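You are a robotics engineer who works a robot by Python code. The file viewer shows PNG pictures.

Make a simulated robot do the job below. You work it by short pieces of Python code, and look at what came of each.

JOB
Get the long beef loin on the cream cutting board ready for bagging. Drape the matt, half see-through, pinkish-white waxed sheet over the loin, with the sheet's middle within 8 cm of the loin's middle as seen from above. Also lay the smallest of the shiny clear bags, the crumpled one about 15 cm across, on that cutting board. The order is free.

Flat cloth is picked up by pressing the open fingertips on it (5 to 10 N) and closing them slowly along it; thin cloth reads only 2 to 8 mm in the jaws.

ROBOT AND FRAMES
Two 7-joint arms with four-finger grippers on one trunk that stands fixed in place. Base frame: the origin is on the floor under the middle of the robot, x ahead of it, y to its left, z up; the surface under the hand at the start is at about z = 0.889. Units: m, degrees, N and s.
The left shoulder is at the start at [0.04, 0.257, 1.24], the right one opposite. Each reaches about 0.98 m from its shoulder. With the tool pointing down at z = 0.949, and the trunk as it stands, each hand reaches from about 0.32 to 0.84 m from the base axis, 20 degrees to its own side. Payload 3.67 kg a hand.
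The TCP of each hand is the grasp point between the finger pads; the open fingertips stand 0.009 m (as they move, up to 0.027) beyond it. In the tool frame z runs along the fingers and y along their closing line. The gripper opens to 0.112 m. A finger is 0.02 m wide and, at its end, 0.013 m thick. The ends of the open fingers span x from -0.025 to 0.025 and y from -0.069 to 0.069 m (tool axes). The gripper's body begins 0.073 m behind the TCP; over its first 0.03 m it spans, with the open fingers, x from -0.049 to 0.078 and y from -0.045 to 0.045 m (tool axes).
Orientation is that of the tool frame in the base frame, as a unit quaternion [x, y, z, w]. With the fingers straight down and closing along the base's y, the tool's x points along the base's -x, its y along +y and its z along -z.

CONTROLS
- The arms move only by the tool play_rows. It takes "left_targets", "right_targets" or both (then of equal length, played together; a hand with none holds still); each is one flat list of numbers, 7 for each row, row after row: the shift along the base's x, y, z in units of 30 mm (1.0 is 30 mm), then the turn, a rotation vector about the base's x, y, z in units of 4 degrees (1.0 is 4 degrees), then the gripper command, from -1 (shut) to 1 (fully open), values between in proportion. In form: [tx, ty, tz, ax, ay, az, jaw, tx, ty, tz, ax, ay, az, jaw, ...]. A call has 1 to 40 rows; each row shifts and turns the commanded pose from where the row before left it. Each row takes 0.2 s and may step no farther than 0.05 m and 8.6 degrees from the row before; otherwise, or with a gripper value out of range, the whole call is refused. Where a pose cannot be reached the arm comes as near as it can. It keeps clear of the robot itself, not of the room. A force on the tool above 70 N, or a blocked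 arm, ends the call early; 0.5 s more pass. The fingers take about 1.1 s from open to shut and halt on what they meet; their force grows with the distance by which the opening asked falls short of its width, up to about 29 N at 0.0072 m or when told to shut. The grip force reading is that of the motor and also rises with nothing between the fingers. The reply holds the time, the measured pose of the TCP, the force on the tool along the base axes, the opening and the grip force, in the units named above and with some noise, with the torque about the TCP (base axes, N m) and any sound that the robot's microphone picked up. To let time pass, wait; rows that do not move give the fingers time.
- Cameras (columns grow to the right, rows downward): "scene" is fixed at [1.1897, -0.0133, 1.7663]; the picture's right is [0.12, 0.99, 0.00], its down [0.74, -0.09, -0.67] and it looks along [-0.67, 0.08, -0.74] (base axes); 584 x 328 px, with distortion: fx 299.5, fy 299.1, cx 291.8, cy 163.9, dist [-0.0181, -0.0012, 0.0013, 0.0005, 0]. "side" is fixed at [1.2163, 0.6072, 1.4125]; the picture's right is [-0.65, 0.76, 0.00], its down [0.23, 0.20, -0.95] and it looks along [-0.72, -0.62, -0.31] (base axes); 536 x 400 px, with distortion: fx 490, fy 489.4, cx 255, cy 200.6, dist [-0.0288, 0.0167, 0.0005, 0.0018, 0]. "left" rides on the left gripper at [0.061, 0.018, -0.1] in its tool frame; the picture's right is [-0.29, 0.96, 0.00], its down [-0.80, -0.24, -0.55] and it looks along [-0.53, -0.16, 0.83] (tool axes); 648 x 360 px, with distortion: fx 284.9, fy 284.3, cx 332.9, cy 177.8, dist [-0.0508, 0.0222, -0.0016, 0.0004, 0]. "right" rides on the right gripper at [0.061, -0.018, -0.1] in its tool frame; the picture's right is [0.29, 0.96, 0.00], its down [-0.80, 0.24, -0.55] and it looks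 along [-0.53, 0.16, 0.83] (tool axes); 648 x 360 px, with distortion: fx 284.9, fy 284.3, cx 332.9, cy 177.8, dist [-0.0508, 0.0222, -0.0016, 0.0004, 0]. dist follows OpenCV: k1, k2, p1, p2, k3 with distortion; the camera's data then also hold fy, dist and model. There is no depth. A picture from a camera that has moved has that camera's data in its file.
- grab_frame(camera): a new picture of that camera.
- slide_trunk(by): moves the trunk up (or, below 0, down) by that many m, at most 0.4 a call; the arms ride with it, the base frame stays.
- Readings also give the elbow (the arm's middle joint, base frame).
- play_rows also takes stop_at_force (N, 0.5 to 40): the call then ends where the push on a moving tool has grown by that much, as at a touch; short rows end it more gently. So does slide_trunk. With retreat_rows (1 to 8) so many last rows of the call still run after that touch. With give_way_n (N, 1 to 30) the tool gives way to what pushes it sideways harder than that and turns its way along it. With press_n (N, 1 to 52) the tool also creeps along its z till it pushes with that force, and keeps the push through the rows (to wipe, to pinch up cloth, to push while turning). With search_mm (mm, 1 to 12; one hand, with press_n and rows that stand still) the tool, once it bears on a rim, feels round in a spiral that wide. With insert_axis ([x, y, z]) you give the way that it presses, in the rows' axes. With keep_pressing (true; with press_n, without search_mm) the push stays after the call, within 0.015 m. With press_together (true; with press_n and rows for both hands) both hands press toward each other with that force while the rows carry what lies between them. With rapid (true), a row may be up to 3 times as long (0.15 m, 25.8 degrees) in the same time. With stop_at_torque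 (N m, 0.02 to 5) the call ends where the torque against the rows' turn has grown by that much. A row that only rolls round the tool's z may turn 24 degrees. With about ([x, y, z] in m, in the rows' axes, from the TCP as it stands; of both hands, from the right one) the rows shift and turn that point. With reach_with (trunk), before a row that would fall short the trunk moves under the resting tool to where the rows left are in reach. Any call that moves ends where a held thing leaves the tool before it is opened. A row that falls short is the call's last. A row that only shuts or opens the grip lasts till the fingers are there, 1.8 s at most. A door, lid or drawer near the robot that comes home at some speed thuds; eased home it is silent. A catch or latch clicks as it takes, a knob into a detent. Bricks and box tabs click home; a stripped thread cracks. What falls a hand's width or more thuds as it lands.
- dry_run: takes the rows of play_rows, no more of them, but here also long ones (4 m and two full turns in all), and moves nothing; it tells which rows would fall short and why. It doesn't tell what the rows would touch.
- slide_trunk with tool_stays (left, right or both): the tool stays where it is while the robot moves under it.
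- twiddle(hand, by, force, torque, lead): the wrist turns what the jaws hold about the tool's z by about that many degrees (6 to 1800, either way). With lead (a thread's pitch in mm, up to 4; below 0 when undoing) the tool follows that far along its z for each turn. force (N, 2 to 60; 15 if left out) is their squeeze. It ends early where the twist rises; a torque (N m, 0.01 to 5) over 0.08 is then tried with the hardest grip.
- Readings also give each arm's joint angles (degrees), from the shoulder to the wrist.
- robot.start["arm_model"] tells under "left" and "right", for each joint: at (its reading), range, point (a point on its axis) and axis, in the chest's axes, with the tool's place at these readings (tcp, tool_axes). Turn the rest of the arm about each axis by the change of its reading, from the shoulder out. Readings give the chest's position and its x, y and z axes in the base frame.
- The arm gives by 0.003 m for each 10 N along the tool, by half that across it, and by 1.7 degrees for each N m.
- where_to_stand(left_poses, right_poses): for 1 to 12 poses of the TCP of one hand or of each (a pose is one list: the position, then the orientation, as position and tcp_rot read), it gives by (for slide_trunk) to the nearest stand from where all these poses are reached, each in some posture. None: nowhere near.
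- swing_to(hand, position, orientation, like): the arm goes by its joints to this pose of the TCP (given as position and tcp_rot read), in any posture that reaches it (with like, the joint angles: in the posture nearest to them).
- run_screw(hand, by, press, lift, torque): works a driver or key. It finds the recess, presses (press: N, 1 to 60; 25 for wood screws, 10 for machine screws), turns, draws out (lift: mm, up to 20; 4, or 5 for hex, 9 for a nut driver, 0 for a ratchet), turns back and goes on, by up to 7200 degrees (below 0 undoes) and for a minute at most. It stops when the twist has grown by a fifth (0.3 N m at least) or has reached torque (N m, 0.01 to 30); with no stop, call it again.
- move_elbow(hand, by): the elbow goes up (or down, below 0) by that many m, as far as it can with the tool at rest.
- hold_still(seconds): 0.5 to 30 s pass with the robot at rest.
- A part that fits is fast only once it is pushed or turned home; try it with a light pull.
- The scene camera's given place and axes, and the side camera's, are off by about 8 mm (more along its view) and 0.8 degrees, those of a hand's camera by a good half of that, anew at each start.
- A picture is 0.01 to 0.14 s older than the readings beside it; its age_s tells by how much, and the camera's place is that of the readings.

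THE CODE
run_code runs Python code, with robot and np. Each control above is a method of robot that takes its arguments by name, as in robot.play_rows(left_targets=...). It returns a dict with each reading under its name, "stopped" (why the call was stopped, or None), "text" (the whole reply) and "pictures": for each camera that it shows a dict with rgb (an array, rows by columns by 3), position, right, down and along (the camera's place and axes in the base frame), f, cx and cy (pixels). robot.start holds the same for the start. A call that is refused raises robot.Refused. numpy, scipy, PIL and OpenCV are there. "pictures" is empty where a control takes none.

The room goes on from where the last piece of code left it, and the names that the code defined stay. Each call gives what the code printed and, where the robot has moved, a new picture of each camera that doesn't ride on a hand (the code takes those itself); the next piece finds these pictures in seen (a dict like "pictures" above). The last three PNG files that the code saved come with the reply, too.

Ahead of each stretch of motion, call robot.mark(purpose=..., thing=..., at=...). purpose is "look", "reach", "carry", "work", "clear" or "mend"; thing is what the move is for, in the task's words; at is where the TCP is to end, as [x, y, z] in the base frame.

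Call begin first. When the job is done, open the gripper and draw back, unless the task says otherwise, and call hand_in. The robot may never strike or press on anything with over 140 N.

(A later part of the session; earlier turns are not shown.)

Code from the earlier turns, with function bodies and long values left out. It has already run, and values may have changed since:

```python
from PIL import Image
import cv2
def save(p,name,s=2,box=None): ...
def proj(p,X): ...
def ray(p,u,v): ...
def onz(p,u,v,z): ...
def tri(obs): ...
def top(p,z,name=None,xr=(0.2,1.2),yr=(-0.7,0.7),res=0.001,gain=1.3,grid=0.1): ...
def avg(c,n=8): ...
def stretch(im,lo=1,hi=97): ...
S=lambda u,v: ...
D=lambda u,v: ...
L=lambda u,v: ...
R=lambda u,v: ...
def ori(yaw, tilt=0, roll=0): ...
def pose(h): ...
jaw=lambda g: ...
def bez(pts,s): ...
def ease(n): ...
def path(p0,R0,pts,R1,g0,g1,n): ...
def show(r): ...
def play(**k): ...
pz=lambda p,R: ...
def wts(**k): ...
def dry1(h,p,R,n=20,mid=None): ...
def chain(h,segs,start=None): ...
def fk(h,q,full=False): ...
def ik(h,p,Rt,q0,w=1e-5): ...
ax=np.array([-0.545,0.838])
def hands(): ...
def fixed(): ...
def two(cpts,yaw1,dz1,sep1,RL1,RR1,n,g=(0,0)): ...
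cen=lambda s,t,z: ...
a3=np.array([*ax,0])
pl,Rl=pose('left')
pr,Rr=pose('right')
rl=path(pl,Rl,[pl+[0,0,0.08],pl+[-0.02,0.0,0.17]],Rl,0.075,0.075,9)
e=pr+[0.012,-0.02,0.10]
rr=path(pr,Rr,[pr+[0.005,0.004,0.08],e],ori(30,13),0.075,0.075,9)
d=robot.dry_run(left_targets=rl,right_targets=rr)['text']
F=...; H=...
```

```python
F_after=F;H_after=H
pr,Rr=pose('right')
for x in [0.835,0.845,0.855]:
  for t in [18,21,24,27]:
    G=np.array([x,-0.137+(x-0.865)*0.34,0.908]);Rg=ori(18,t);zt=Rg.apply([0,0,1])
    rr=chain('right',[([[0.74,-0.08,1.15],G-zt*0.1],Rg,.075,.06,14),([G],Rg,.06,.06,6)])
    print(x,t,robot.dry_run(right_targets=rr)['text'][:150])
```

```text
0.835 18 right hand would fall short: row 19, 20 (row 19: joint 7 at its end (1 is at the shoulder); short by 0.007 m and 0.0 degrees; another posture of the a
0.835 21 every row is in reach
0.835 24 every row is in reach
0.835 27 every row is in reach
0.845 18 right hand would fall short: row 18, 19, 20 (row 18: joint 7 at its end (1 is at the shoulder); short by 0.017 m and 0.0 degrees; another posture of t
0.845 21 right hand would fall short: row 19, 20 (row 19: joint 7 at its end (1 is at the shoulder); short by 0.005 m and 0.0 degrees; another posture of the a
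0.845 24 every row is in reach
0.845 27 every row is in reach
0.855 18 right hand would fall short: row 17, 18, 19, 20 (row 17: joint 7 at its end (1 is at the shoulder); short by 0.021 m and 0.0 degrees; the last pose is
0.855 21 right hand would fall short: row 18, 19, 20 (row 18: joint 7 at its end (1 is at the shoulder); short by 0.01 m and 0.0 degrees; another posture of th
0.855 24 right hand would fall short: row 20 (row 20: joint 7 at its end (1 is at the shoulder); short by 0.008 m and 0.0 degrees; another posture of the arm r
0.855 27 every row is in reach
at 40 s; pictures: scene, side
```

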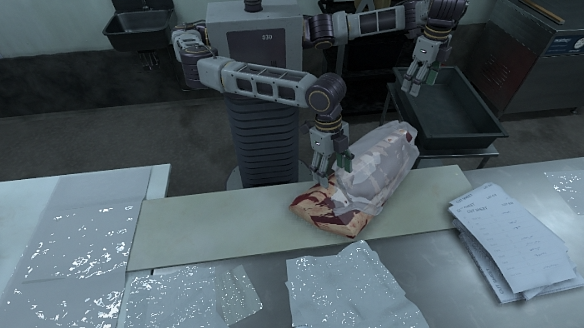

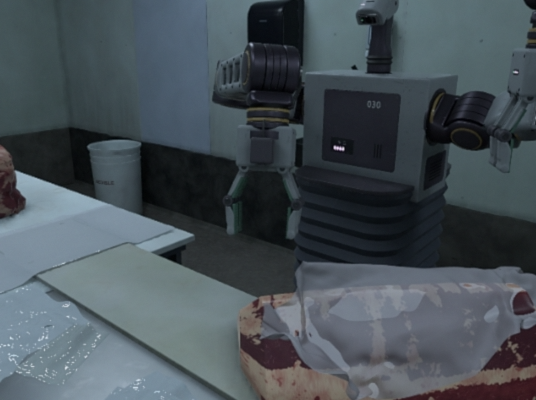

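```python
for yw in [8,12,15]:
 for x in [0.835,0.845]:
  for t in [15,18,21]:
    G=np.array([x,-0.137+(x-0.865)*0.34,0.908]);Rg=ori(yw,t);zt=Rg.apply([0,0,1])
    rr=chain('right',[([[0.74,-0.08,1.15],G-zt*0.1],Rg,.075,.06,14),([G],Rg,.06,.06,6)])
    print(yw,x,t,robot.dry_run(right_targets=rr)['text'][:220])
```

```text
8 0.835 15 every row is in reach
8 0.835 18 every row is in reach
8 0.835 21 every row is in reach
8 0.845 15 right hand would fall short: row 19, 20 (row 19: joint 7 at its end (1 is at the shoulder); short by 0.005 m and 0.0 degrees; the last pose is in reach with the trunk moved by -0.05 m; with reach_with the robot looks for
8 0.845 18 every row is in reach
8 0.845 21 every row is in reach
12 0.835 15 every row is in reach
12 0.835 18 every row is in reach
12 0.835 21 every row is in reach
12 0.845 15 right hand would fall short: row 19, 20 (row 19: joint 7 at its end (1 is at the shoulder); short by 0.018 m and 0.0 degrees; the last pose is in reach with the trunk moved by -0.05 m; with reach_with the robot looks for
12 0.845 18 every row is in reach
12 0.845 21 every row is in reach
15 0.835 15 right hand would fall short: row 19, 20 (row 19: joint 7 at its end (1 is at the shoulder); short by 0.01 m and 0.0 degrees; another posture of the arm reaches the last pose; with reach_with the robot looks for a place f
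15 0.835 18 every row is in reach
15 0.835 21 every row is in reach
15 0.845 15 right hand would fall short: row 18, 19, 20 (row 18: joint 7 at its end (1 is at the shoulder); short by 0.021 m and 0.0 degrees; the last pose is in reach with the trunk moved by -0.1 m; with reach_with the robot looks 
15 0.845 18 right hand would fall short: row 19, 20 (row 19: joint 7 at its end (1 is at the shoulder); short by 0.005 m and 0.0 degrees; another posture of the arm reaches the last pose; with reach_with the robot looks for a place 
15 0.845 21 every row is in reach
at 40 s; pictures: scene, side
```

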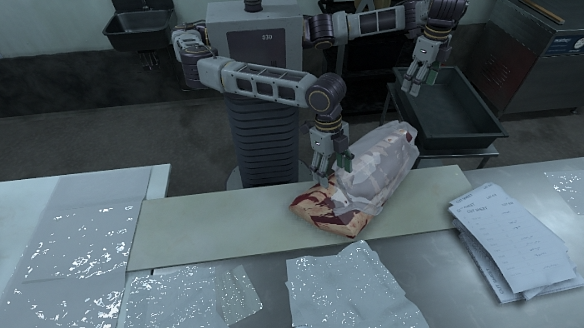

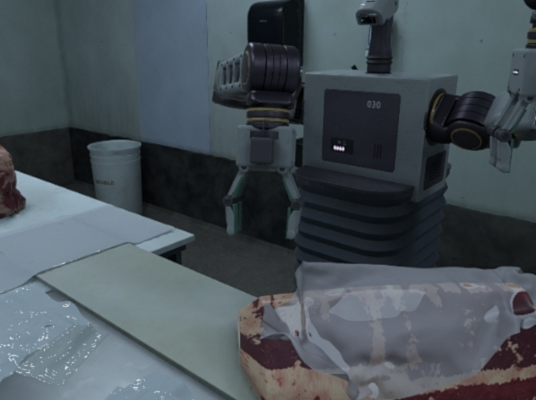

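```python
G=np.array([0.843,-0.144,0.908]);Rg=ori(12,19);zt=Rg.apply([0,0,1])
rr=path(pr,Rr,[[0.74,-0.10,1.15],G-zt*0.08],Rg,.075,.056,15)
robot.mark(purpose='reach',thing='smallest clear bag',at=G.tolist())
r=play(right_targets=rr)
B=avg('right',5);save(stretch(B['rgb'],5,99),'b.png',2.5)
Image.fromarray(stretch(top(B,0.882,None,(0.72,1.05),(-0.3,0.03),0.0003,1.0,0.02),30,99)).save('a.png')
```

```text
t: 44.2
left_position: [0.4633, 0.4676, 1.2649]
left_tcp_rot: [-0.286, 0.958, 0.0, -0.002]
left_ft_force: [-0.5, 0.8, -0.1]
left_torque: [0.0, -0.01, -0.03]
left_finger_gap: 0.0754
left_grasp_force: 0.1
left_joint angles: [141.0, 77.0, -112.8, 101.0, 106.4, -114.3, 58.6]
left_elbow: [0.1211, 0.591, 1.3141]
right_position: [0.8175, -0.1492, 0.9834]
right_tcp_rot: [-0.1, 0.981, 0.015, 0.165]
right_ft_force: [-0.2, -0.3, 0.0]
right_torque: [-0.01, 0.02, 0.0]
right_finger_gap: 0.0556
right_grasp_force: 0.1
right_joint angles: [90.3, 19.1, -98.4, 50.3, -91.5, 65.6, -158.9]
right_elbow: [0.382, -0.3403, 1.2361]
right joints allow a turn about the tool's z of: [330.0, -10.0]
trunk travel left (down, up): [-0.361, 0.153]
chest position: [0.0059, 0.0021, 1.2393]
chest axes: [[1.0, 0.0, -0.005], [0.0, 1.0, -0.0015], [0.005, 0.0015, 1.0]]
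at 44 s; pictures: scene, side, b.png, a.png
```

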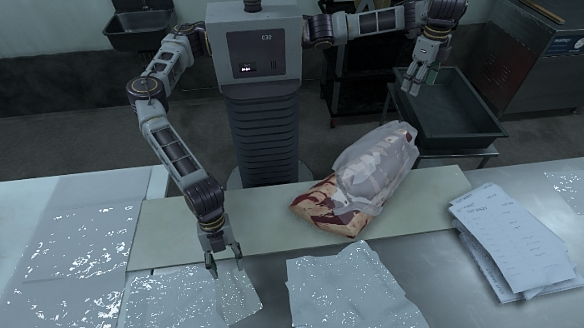

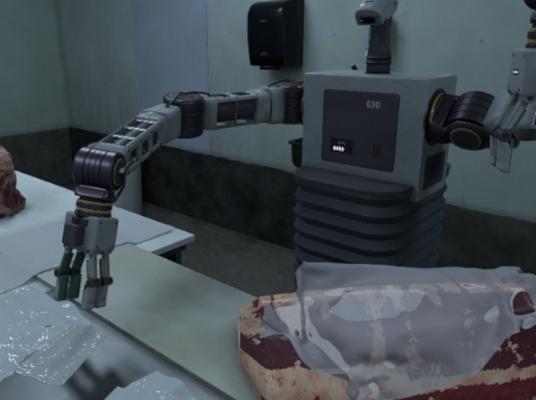

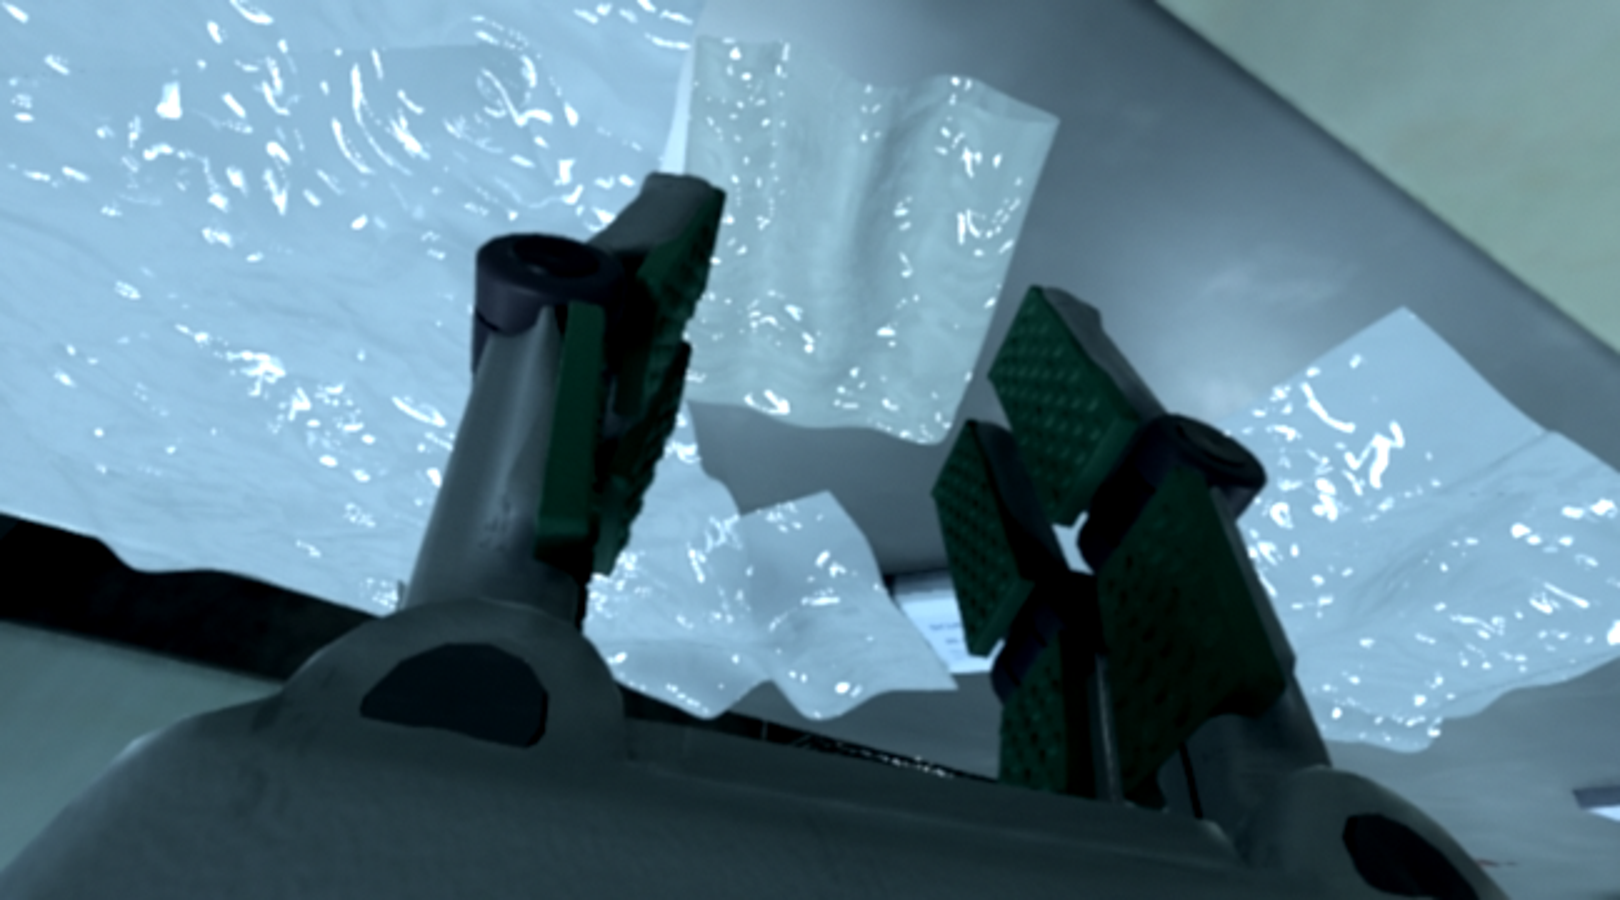

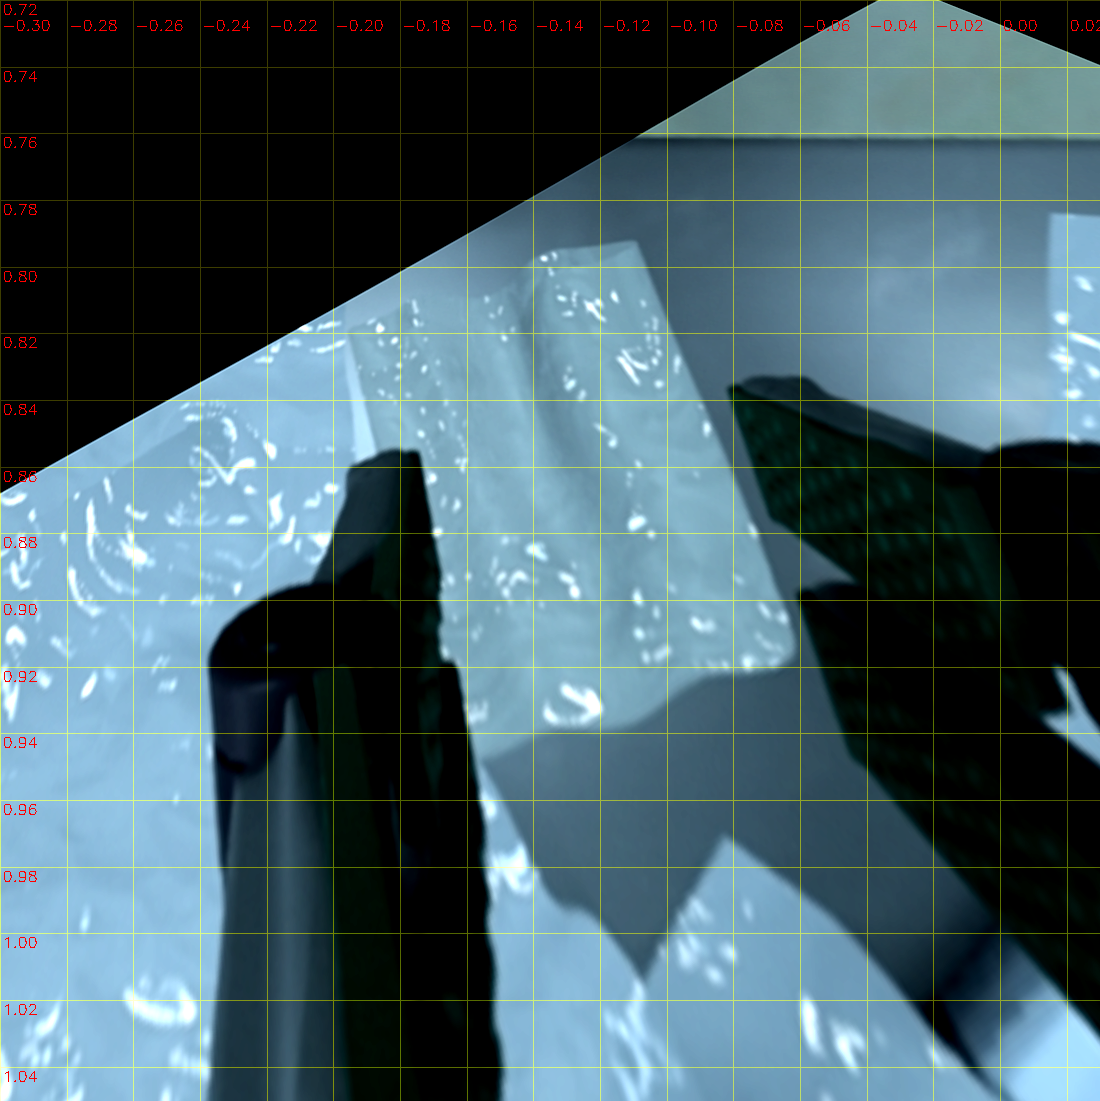

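```python
G=np.array([0.845,-0.141,0.911]);pr,Rr=pose('right')
rr=path(pr,Rr,[G-zt*0.012],Rg,.056,.056,6)
print(robot.dry_run(right_targets=rr+[*[float(x) for x in zt*0.02/0.03],0,0,0,0])['text'])
robot.mark(purpose='reach',thing='smallest clear bag',at=G.tolist())
r=play(right_targets=rr)
r=play(right_targets=[0,0,0,0,0,0,0]*5,press_n=7)
B=avg('right',3);save(stretch(B['rgb'],5,99),'b.png',2.5)
Sd=avg('side',3);save(stretch(Sd['rgb'][270:400,0:200]),'a.png',7)
```

```text
every row is in reach
t: 46.4
left_position: [0.4632, 0.4674, 1.265]
left_tcp_rot: [-0.286, 0.958, 0.0, -0.002]
left_ft_force: [0.0, -0.7, 0.3]
left_torque: [0.04, -0.02, 0.0]
left_finger_gap: 0.0754
left_grasp_force: 0.0
left_joint angles: [141.0, 77.0, -112.8, 101.0, 106.4, -114.3, 58.6]
left_elbow: [0.1211, 0.591, 1.3141]
right_position: [0.8417, -0.1423, 0.9229]
right_tcp_rot: [-0.104, 0.98, 0.02, 0.166]
right_ft_force: [-0.5, -0.2, -0.6]
right_torque: [0.01, 0.01, -0.01]
right_finger_gap: 0.0556
right_grasp_force: 0.1
right_joint angles: [84.0, 9.9, -97.2, 32.8, -90.0, 61.5, -168.0]
right_elbow: [0.3905, -0.2852, 1.1992]
right joints allow a turn about the tool's z of: [340.0, 0.0]
trunk travel left (down, up): [-0.361, 0.153]
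chest position: [0.0059, 0.0022, 1.2393]
chest axes: [[1.0, 0.0, -0.005], [0.0, 1.0, -0.0016], [0.005, 0.0016, 1.0]]
t: 47.9
left_position: [0.4632, 0.4675, 1.265]
left_tcp_rot: [-0.286, 0.958, 0.0, -0.002]
left_ft_force: [0.4, 0.7, -0.4]
left_mean force: [0.18, 0.07, -0.15]
left_torque: [0.0, 0.0, 0.01]
left_finger_gap: 0.0754
left_grasp_force: 0.0
left_joint angles: [141.0, 77.0, -112.7, 101.0, 106.4, -114.3, 58.6]
left_elbow: [0.1211, 0.591, 1.3141]
right_position: [0.847, -0.1402, 0.9102]
right_tcp_rot: [-0.104, 0.98, 0.02, 0.166]
right_ft_force: [0.3, -0.1, 0.0]
right_mean force: [0.04, 0.1, 0.04]
right_torque: [0.03, 0.02, -0.01]
right_finger_gap: 0.0556
right_grasp_force: 0.1
right_joint angles: [82.5, 6.4, -96.6, 26.2, -89.2, 60.8, -171.3]
right_elbow: [0.3916, -0.2651, 1.1929]
right joints allow a turn about the tool's z of: [340.0, 0.0]
trunk travel left (down, up): [-0.361, 0.153]
chest position: [0.0059, 0.0023, 1.2393]
chest axes: [[1.0, 0.0, -0.005], [0.0, 1.0, -0.0017], [0.005, 0.0017, 1.0]]
at 48 s; pictures: scene, side, b.png, a.png
```

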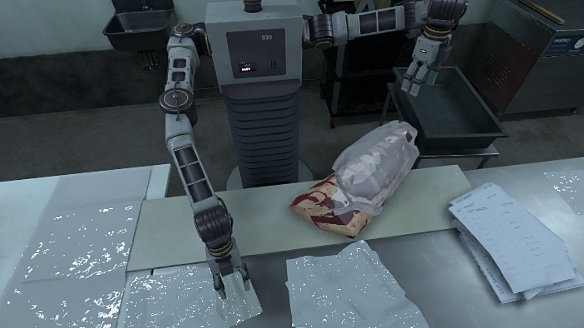

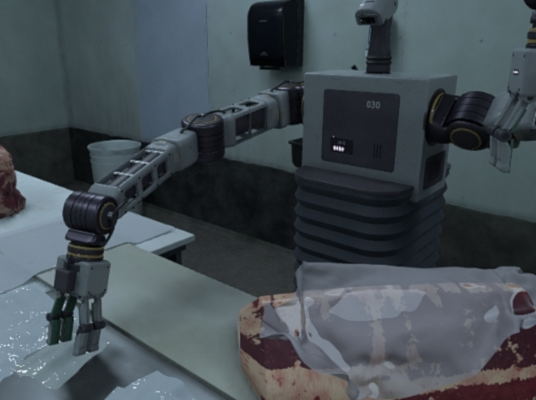

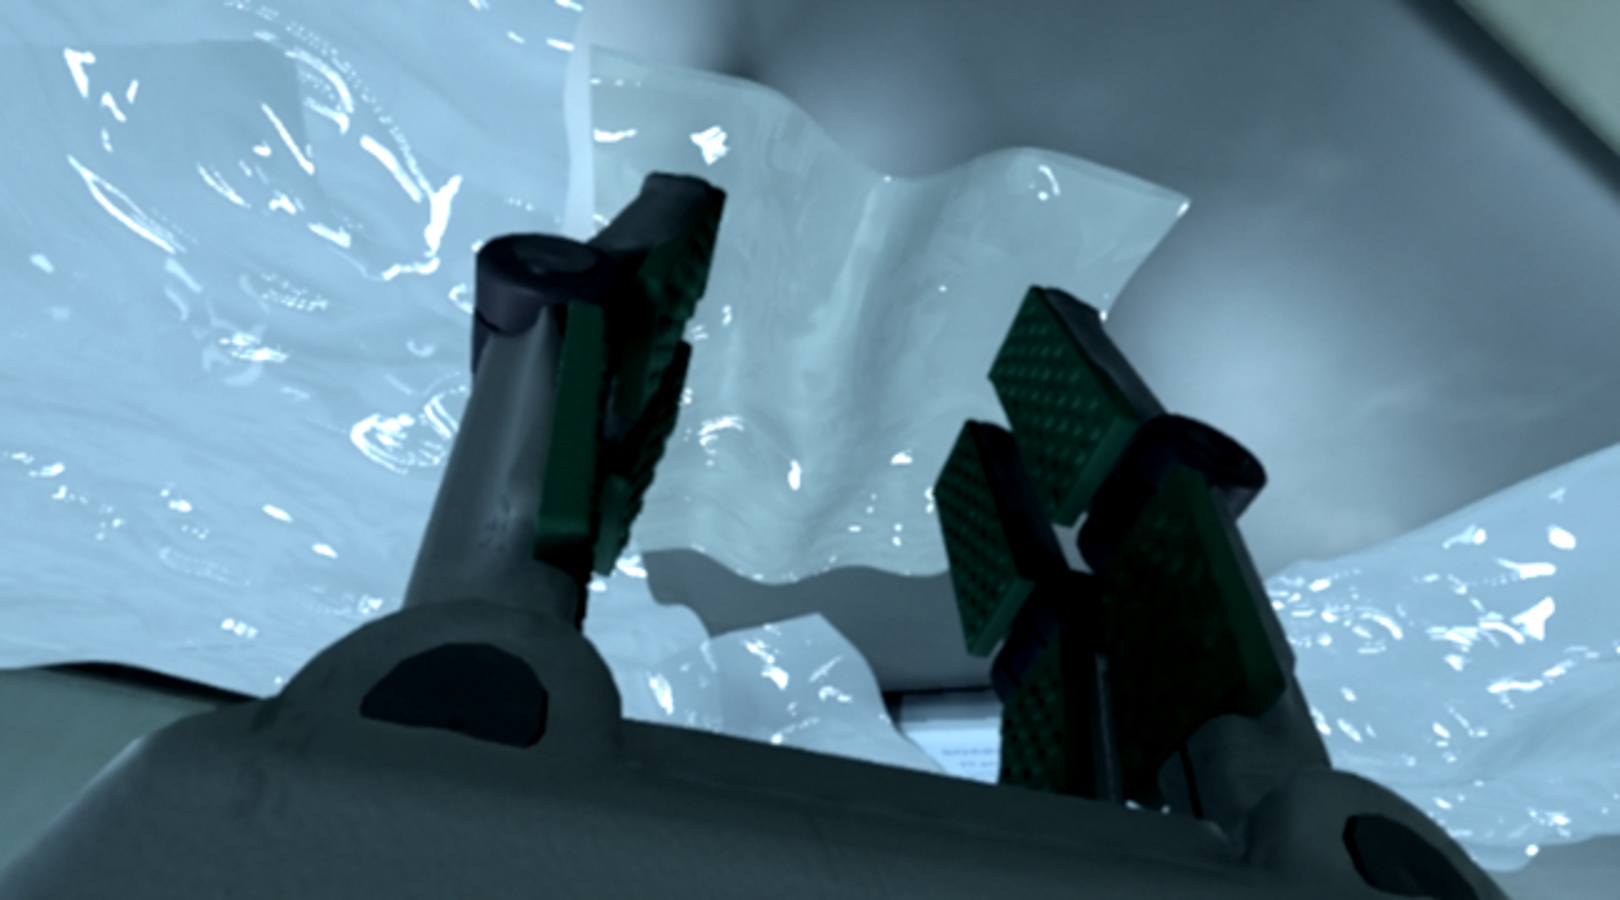

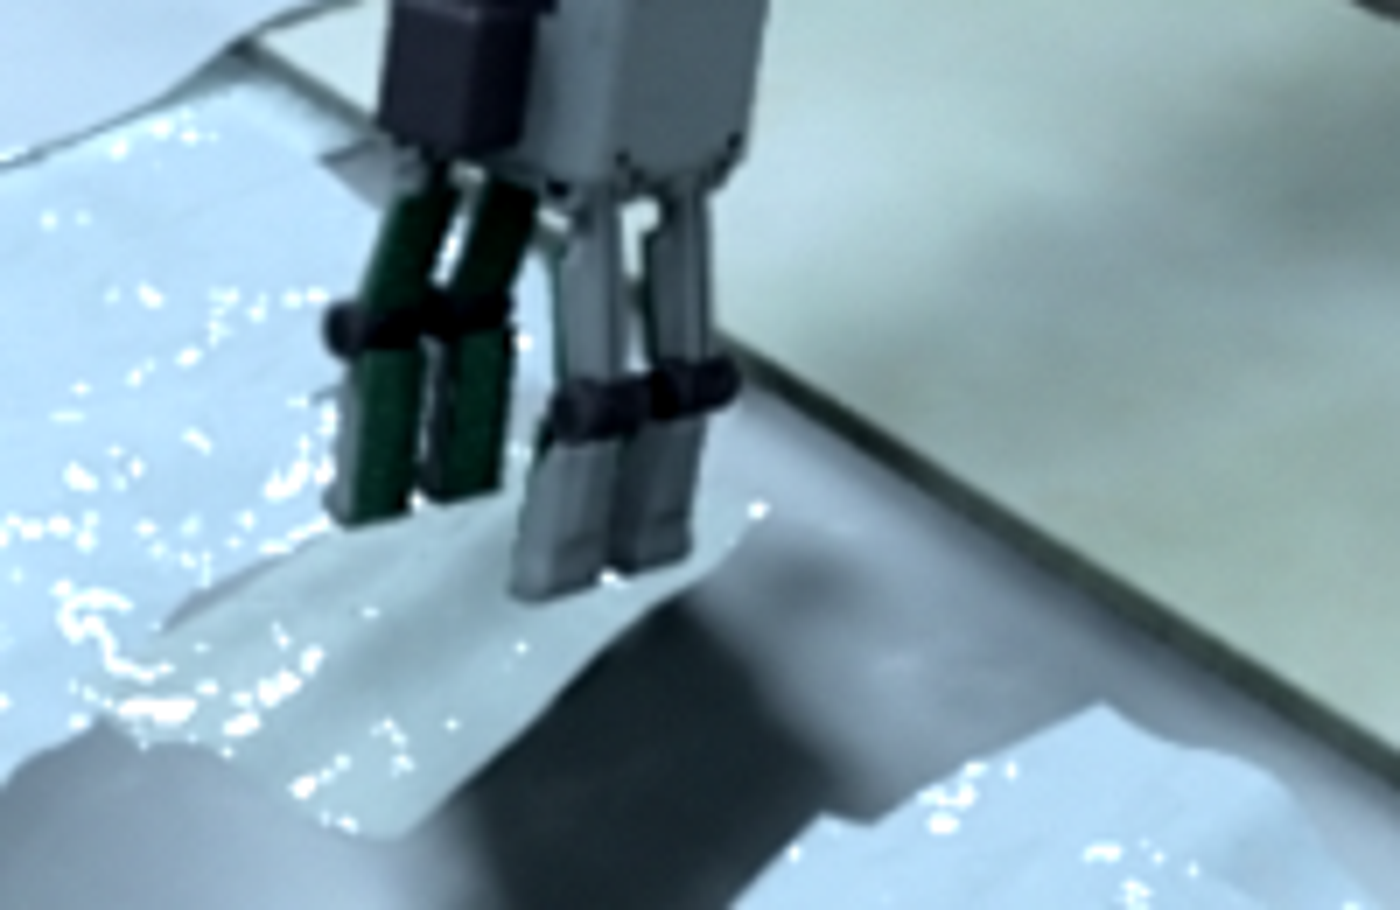

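```python
rows=[-0.0025/0.03,-0.0008/0.03,0,0,0,-0.15,0]*2+[0,0,0,0,0,0,0]*2
r=play(right_targets=rows,press_n=7)
```

```text
t: 48.9
left_position: [0.4628, 0.4676, 1.265]
left_tcp_rot: [-0.286, 0.958, 0.0, -0.002]
left_ft_force: [-0.4, 0.0, -0.1]
left_mean force: [0.06, -0.42, -0.13]
left_torque: [0.02, 0.03, 0.05]
left_finger_gap: 0.0754
left_grasp_force: 0.0
left_joint angles: [140.9, 76.9, -112.8, 101.0, 106.4, -114.3, 58.6]
left_elbow: [0.1211, 0.591, 1.3141]
right_position: [0.8436, -0.1424, 0.9088]
right_tcp_rot: [-0.092, 0.982, 0.016, 0.164]
right_ft_force: [1.3, 0.4, 7.0]
right_mean force: [0.97, 0.1, 6.44]
right_torque: [-0.01, 0.09, 0.0]
right_finger_gap: 0.0559
right_grasp_force: 0.0
right_joint angles: [82.6, 7.5, -97.3, 28.5, -90.1, 60.7, -168.3]
right_elbow: [0.3914, -0.2723, 1.1899]
right joints allow a turn about the tool's z of: [340.0, 0.0]
trunk travel left (down, up): [-0.361, 0.153]
chest position: [0.0041, 0.0034, 1.2397]
chest axes: [[1.0, 0.0, -0.0043], [-0.0001, 1.0, -0.0019], [0.0043, 0.0019, 1.0]]
at 49 s; pictures: scene, side
```

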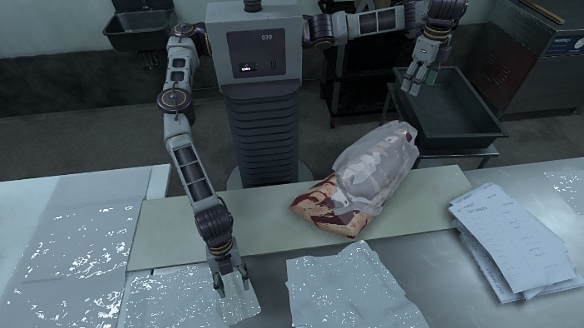

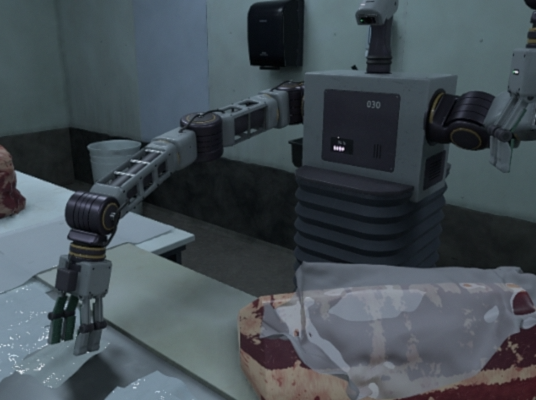

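```python
n=10;rows=[]
for i in range(n): rows+=[0,0,0,0,0,0,jaw(0.056*(1-(i+1)/n))]
rows+=[0,0,0,0,0,0,-1]
r=play(right_targets=rows,press_n=7)
B=avg('right',3);save(stretch(B['rgb'],5,99),'b.png',2.5)
Sd=avg('side',3);save(stretch(Sd['rgb'][270:400,0:200]),'a.png',7)
```

```text
t: 58.9
left_position: [0.4625, 0.4692, 1.2637]
left_tcp_rot: [-0.286, 0.958, 0.0, -0.002]
left_ft_force: [0.4, 0.6, 0.0]
left_mean force: [-0.03, -0.04, 0.05]
left_torque: [0.0, 0.0, 0.03]
left_finger_gap: 0.0754
left_grasp_force: 0.1
left_joint angles: [140.9, 76.9, -112.7, 100.9, 106.4, -114.3, 58.6]
left_elbow: [0.1211, 0.591, 1.3141]
right_position: [0.8434, -0.1427, 0.9086]
right_tcp_rot: [-0.089, 0.982, 0.017, 0.167]
right_ft_force: [0.7, 0.1, 6.6]
right_mean force: [-0.2, 0.14, 7.21]
right_torque: [-0.05, 0.12, -0.02]
right_finger_gap: 0.002
right_grasp_force: 28.8
right_joint angles: [82.6, 7.8, -97.2, 29.1, -90.2, 60.5, -167.8]
right_elbow: [0.3872, -0.2698, 1.1929]
right joints allow a turn about the tool's z of: [340.0, 0.0]
trunk travel left (down, up): [-0.361, 0.153]
chest position: [0.004, 0.0032, 1.2397]
chest axes: [[1.0, 0.0, -0.0042], [0.0, 1.0, -0.0018], [0.0042, 0.0018, 1.0]]
at 59 s; pictures: scene, side, b.png, a.png
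```

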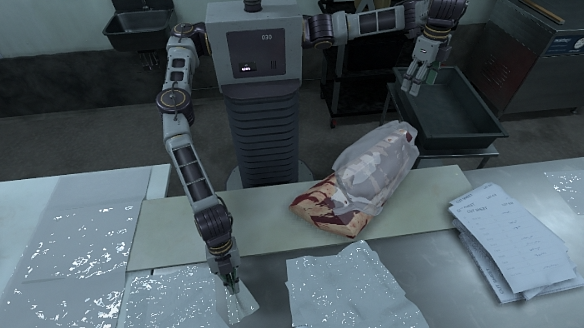

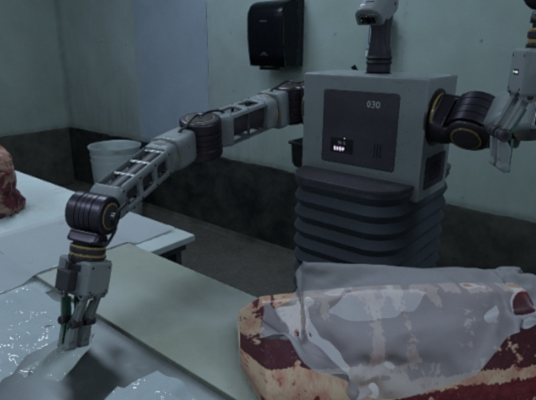

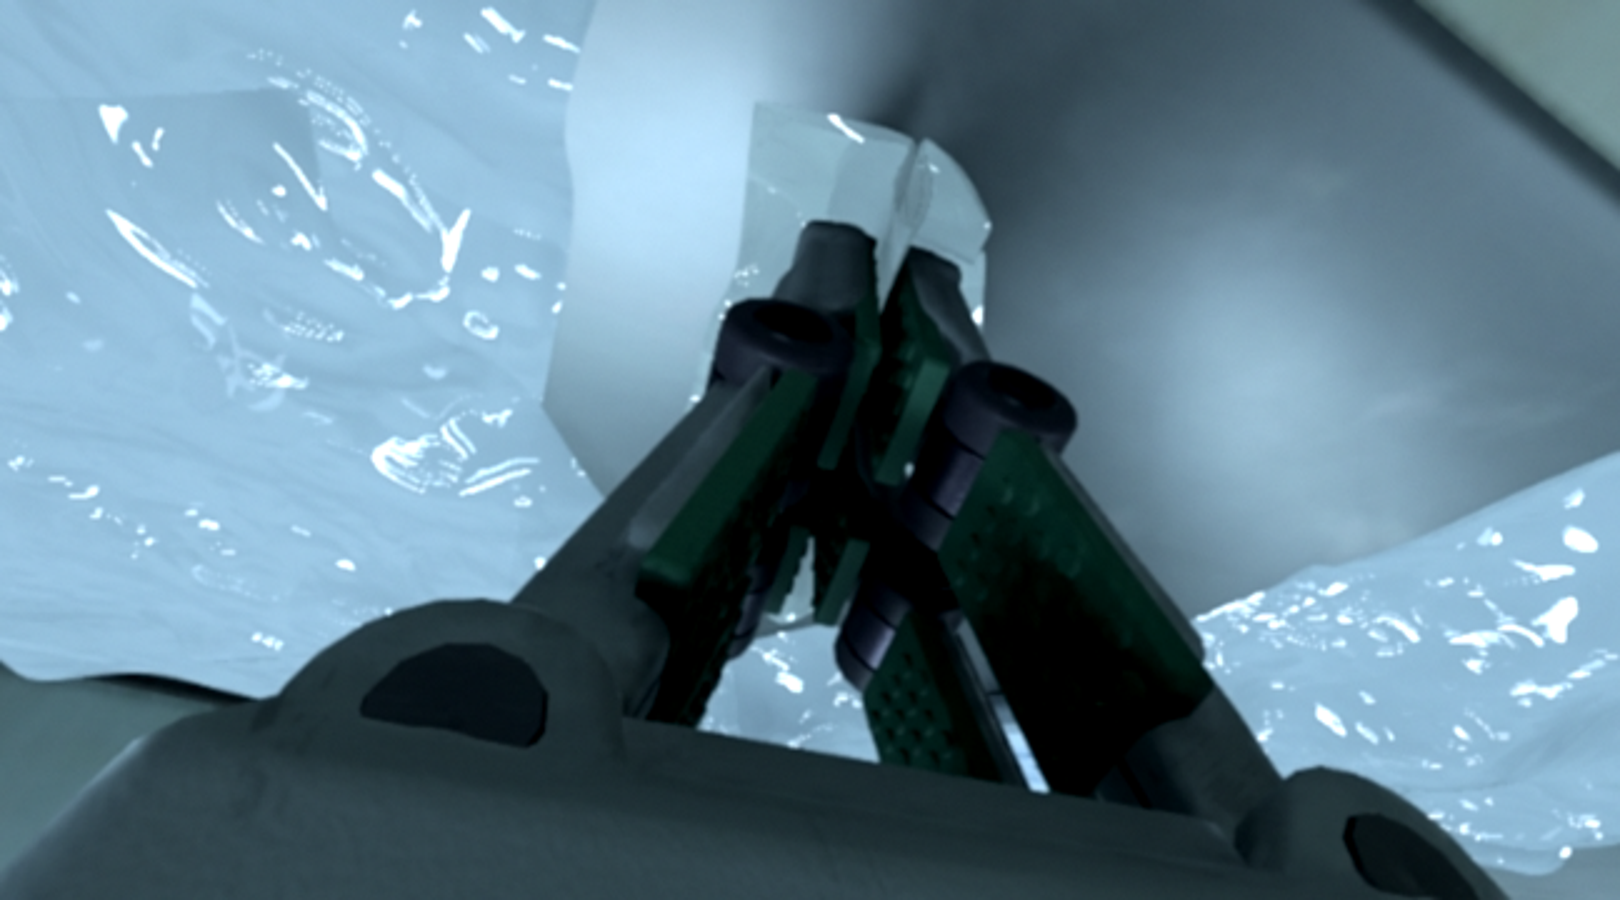

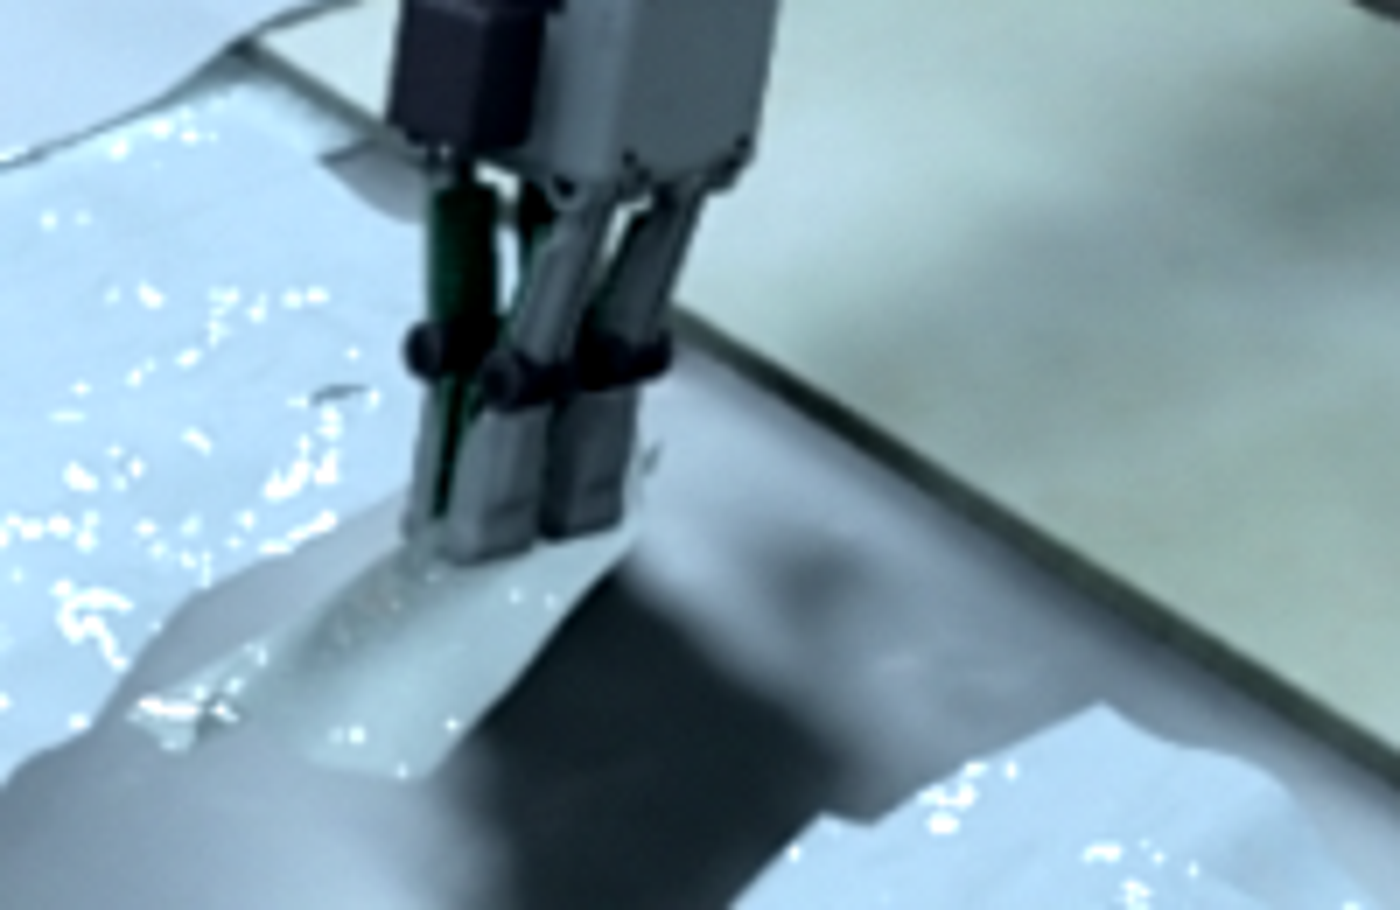

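```python
pr,Rr=pose('right');E=np.array([0.61,-0.145,0.929])
rr=path(pr,Rr,[pr+[-0.01,0,0.11],E+[0.02,0,0.10],E],Rr,0,0,18)
d=robot.dry_run(right_targets=rr)['text'];print(d)
if d.startswith('every'):
    robot.mark(purpose='carry',thing='smallest clear bag',at=E.tolist())
    r=play(right_targets=rr)
    B=avg('right',3);save(stretch(B['rgb'],5,99),'b.png',2.5)
    Sd=avg('side',3);save(stretch(Sd['rgb'][230:400,0:280]),'a.png',5)
```

```text
every row is in reach
t: 63.6
left_position: [0.463, 0.4692, 1.2635]
left_tcp_rot: [-0.286, 0.958, 0.0, -0.002]
left_ft_force: [1.3, 0.1, 0.1]
left_torque: [-0.02, -0.01, -0.02]
left_finger_gap: 0.0754
left_grasp_force: 0.0
left_joint angles: [140.9, 76.9, -112.7, 100.8, 106.4, -114.3, 58.5]
left_elbow: [0.1182, 0.5923, 1.3151]
right_position: [0.6087, -0.145, 0.9218]
right_tcp_rot: [-0.09, 0.982, 0.017, 0.167]
right_ft_force: [0.0, -0.5, -0.1]
right_torque: [-0.01, 0.01, -0.01]
right_finger_gap: 0.002
right_grasp_force: 28.5
right_joint angles: [91.7, 44.2, -106.2, 104.3, -108.9, 63.0, -124.4]
right_elbow: [0.3159, -0.4764, 1.2403]
right joints allow a turn about the tool's z of: [330.0, -50.0]
trunk travel left (down, up): [-0.361, 0.152]
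chest position: [0.0056, 0.0007, 1.2398]
chest axes: [[1.0, 0.0, -0.0043], [0.0, 1.0, -0.0011], [0.0043, 0.0011, 1.0]]
at 64 s; pictures: scene, side, b.png, a.png
```

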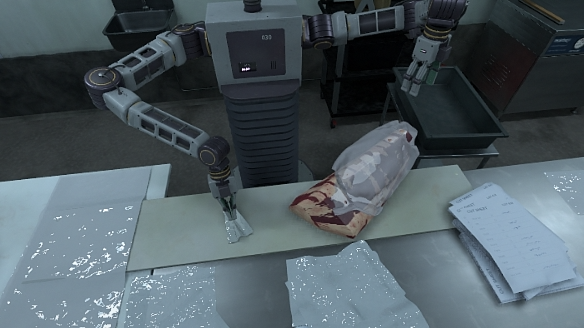

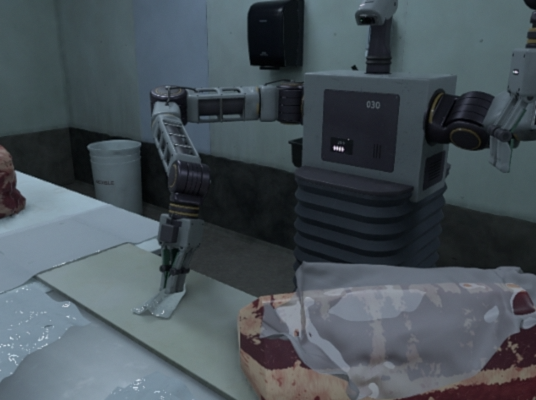

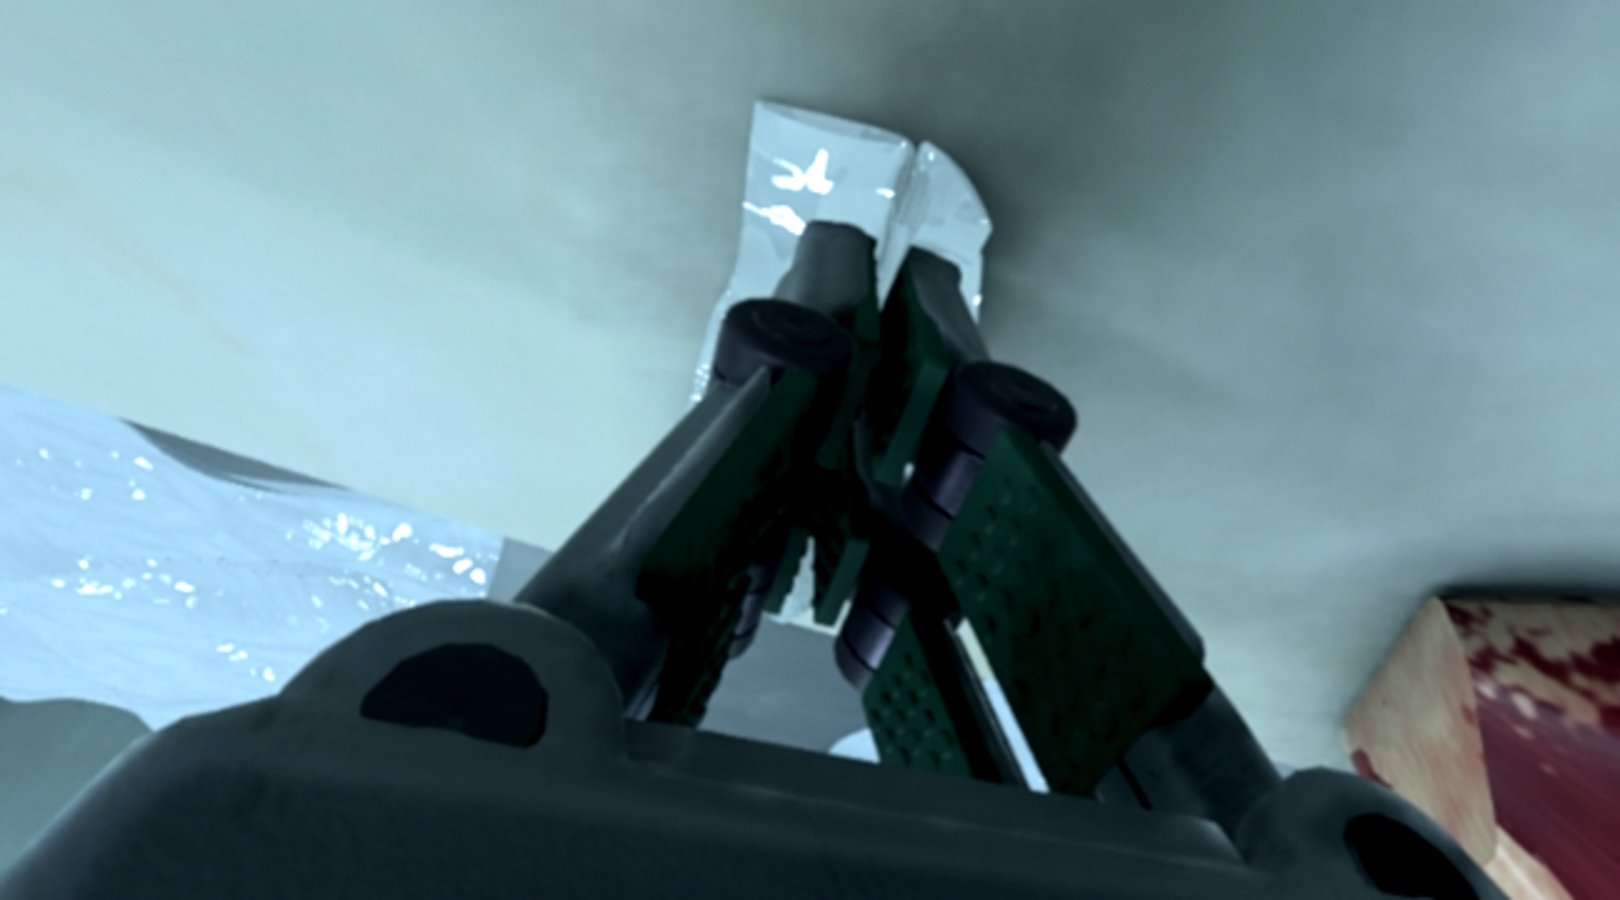

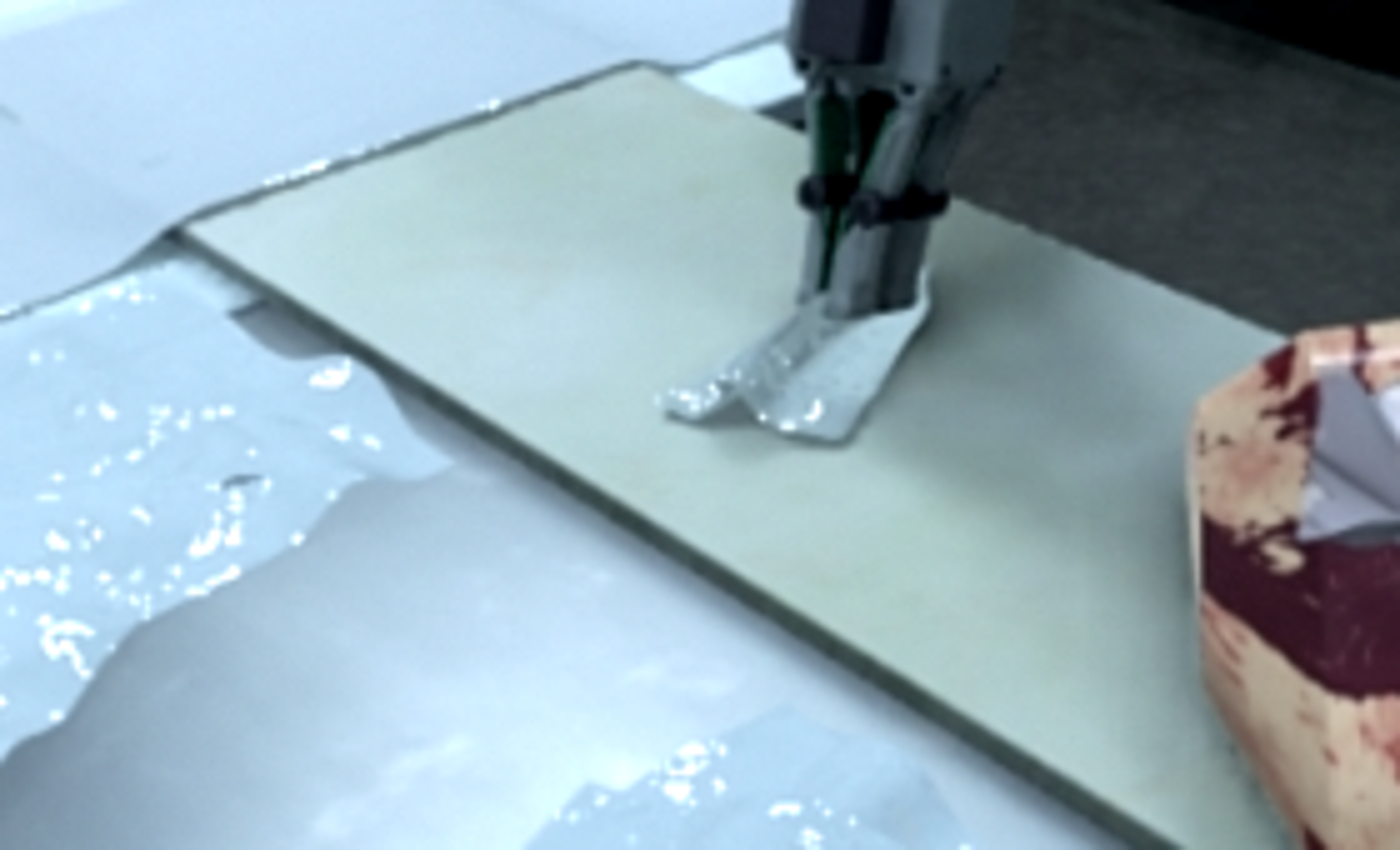

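```python
pr,Rr=pose('right');p1=pr+[0,0,0.004];E=np.array([0.54,-0.18,1.13])
rr=path(pr,Rr,[p1],Rr,0,0.06,5)+path(p1,Rr,[p1+[-0.015,0,0.1],E],ori(10,5),0.06,0.112,11)
rl=[0,0,0,0,0,0,jaw(0.075)]*5
for i in range(11): rl+=[0,0,0,0,0,0,jaw(0.075+0.037*min(1,(i+1)/5))]
robot.mark(purpose='clear',thing='smallest clear bag',at=E.tolist())
r=play(left_targets=rl,right_targets=rr)
H=hands();F=fixed()
Image.fromarray(np.hstack([top(F['scene'],1.0,None,(0.3,0.85),(0.0,0.7),0.0009,1.3,0.05),top(H['left'],1.02,None,(0.3,0.85),(0.0,0.7),0.0009,1.3,0.05)])).save('c.png')
for c,b in [('scene',(350,120,425,215)),('side',(300,255,536,400))]:
    a0=F_after[c]['rgb'][b[1]:b[3],b[0]:b[2]].mean(2);a1=F[c]['rgb'][b[1]:b[3],b[0]:b[2]].mean(2)
    print(c,'sheet shift px',cv2.phaseCorrelate(a0,a1),np.abs(a0-a1).mean())
```

```text
t: 72.7
left_position: [0.463, 0.4692, 1.2636]
left_tcp_rot: [-0.286, 0.958, 0.0, -0.004]
left_ft_force: [-0.4, 0.0, -0.1]
left_torque: [0.0, 0.01, -0.02]
left_finger_gap: 0.112
left_grasp_force: 0.0
left_joint angles: [140.7, 76.8, -112.7, 100.5, 106.6, -114.3, 58.4]
left_elbow: [0.1208, 0.592, 1.3151]
right_position: [0.5428, -0.1806, 1.1341]
right_tcp_rot: [-0.09, 0.995, 0.006, 0.043]
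right_ft_force: [0.5, 0.3, -0.6]
right_torque: [-0.02, -0.02, 0.01]
right_finger_gap: 0.112
right_grasp_force: 0.0
right_joint angles: [107.4, 49.8, -94.2, 107.6, -80.3, 91.6, -132.5]
right_elbow: [0.2788, -0.5036, 1.3122]
left joints allow a turn about the tool's z of: [230.0, -110.0]
right joints allow a turn about the tool's z of: [320.0, -40.0]
trunk travel left (down, up): [-0.361, 0.152]
chest position: [0.0042, 0.0014, 1.2412]
chest axes: [[1.0, 0.0, -0.004], [0.0, 1.0, -0.0009], [0.004, 0.0009, 1.0]]
scene sheet shift px ((0.46985755080832803, -0.03454430066673808), 0.9384175281439112) 1.7838713450292398
side sheet shift px ((-0.002951066640235922, 0.009359333091168764), 0.9980756353878942) 0.9776178647964154
at 73 s; pictures: scene, side, b.png, a.png, c.png
```

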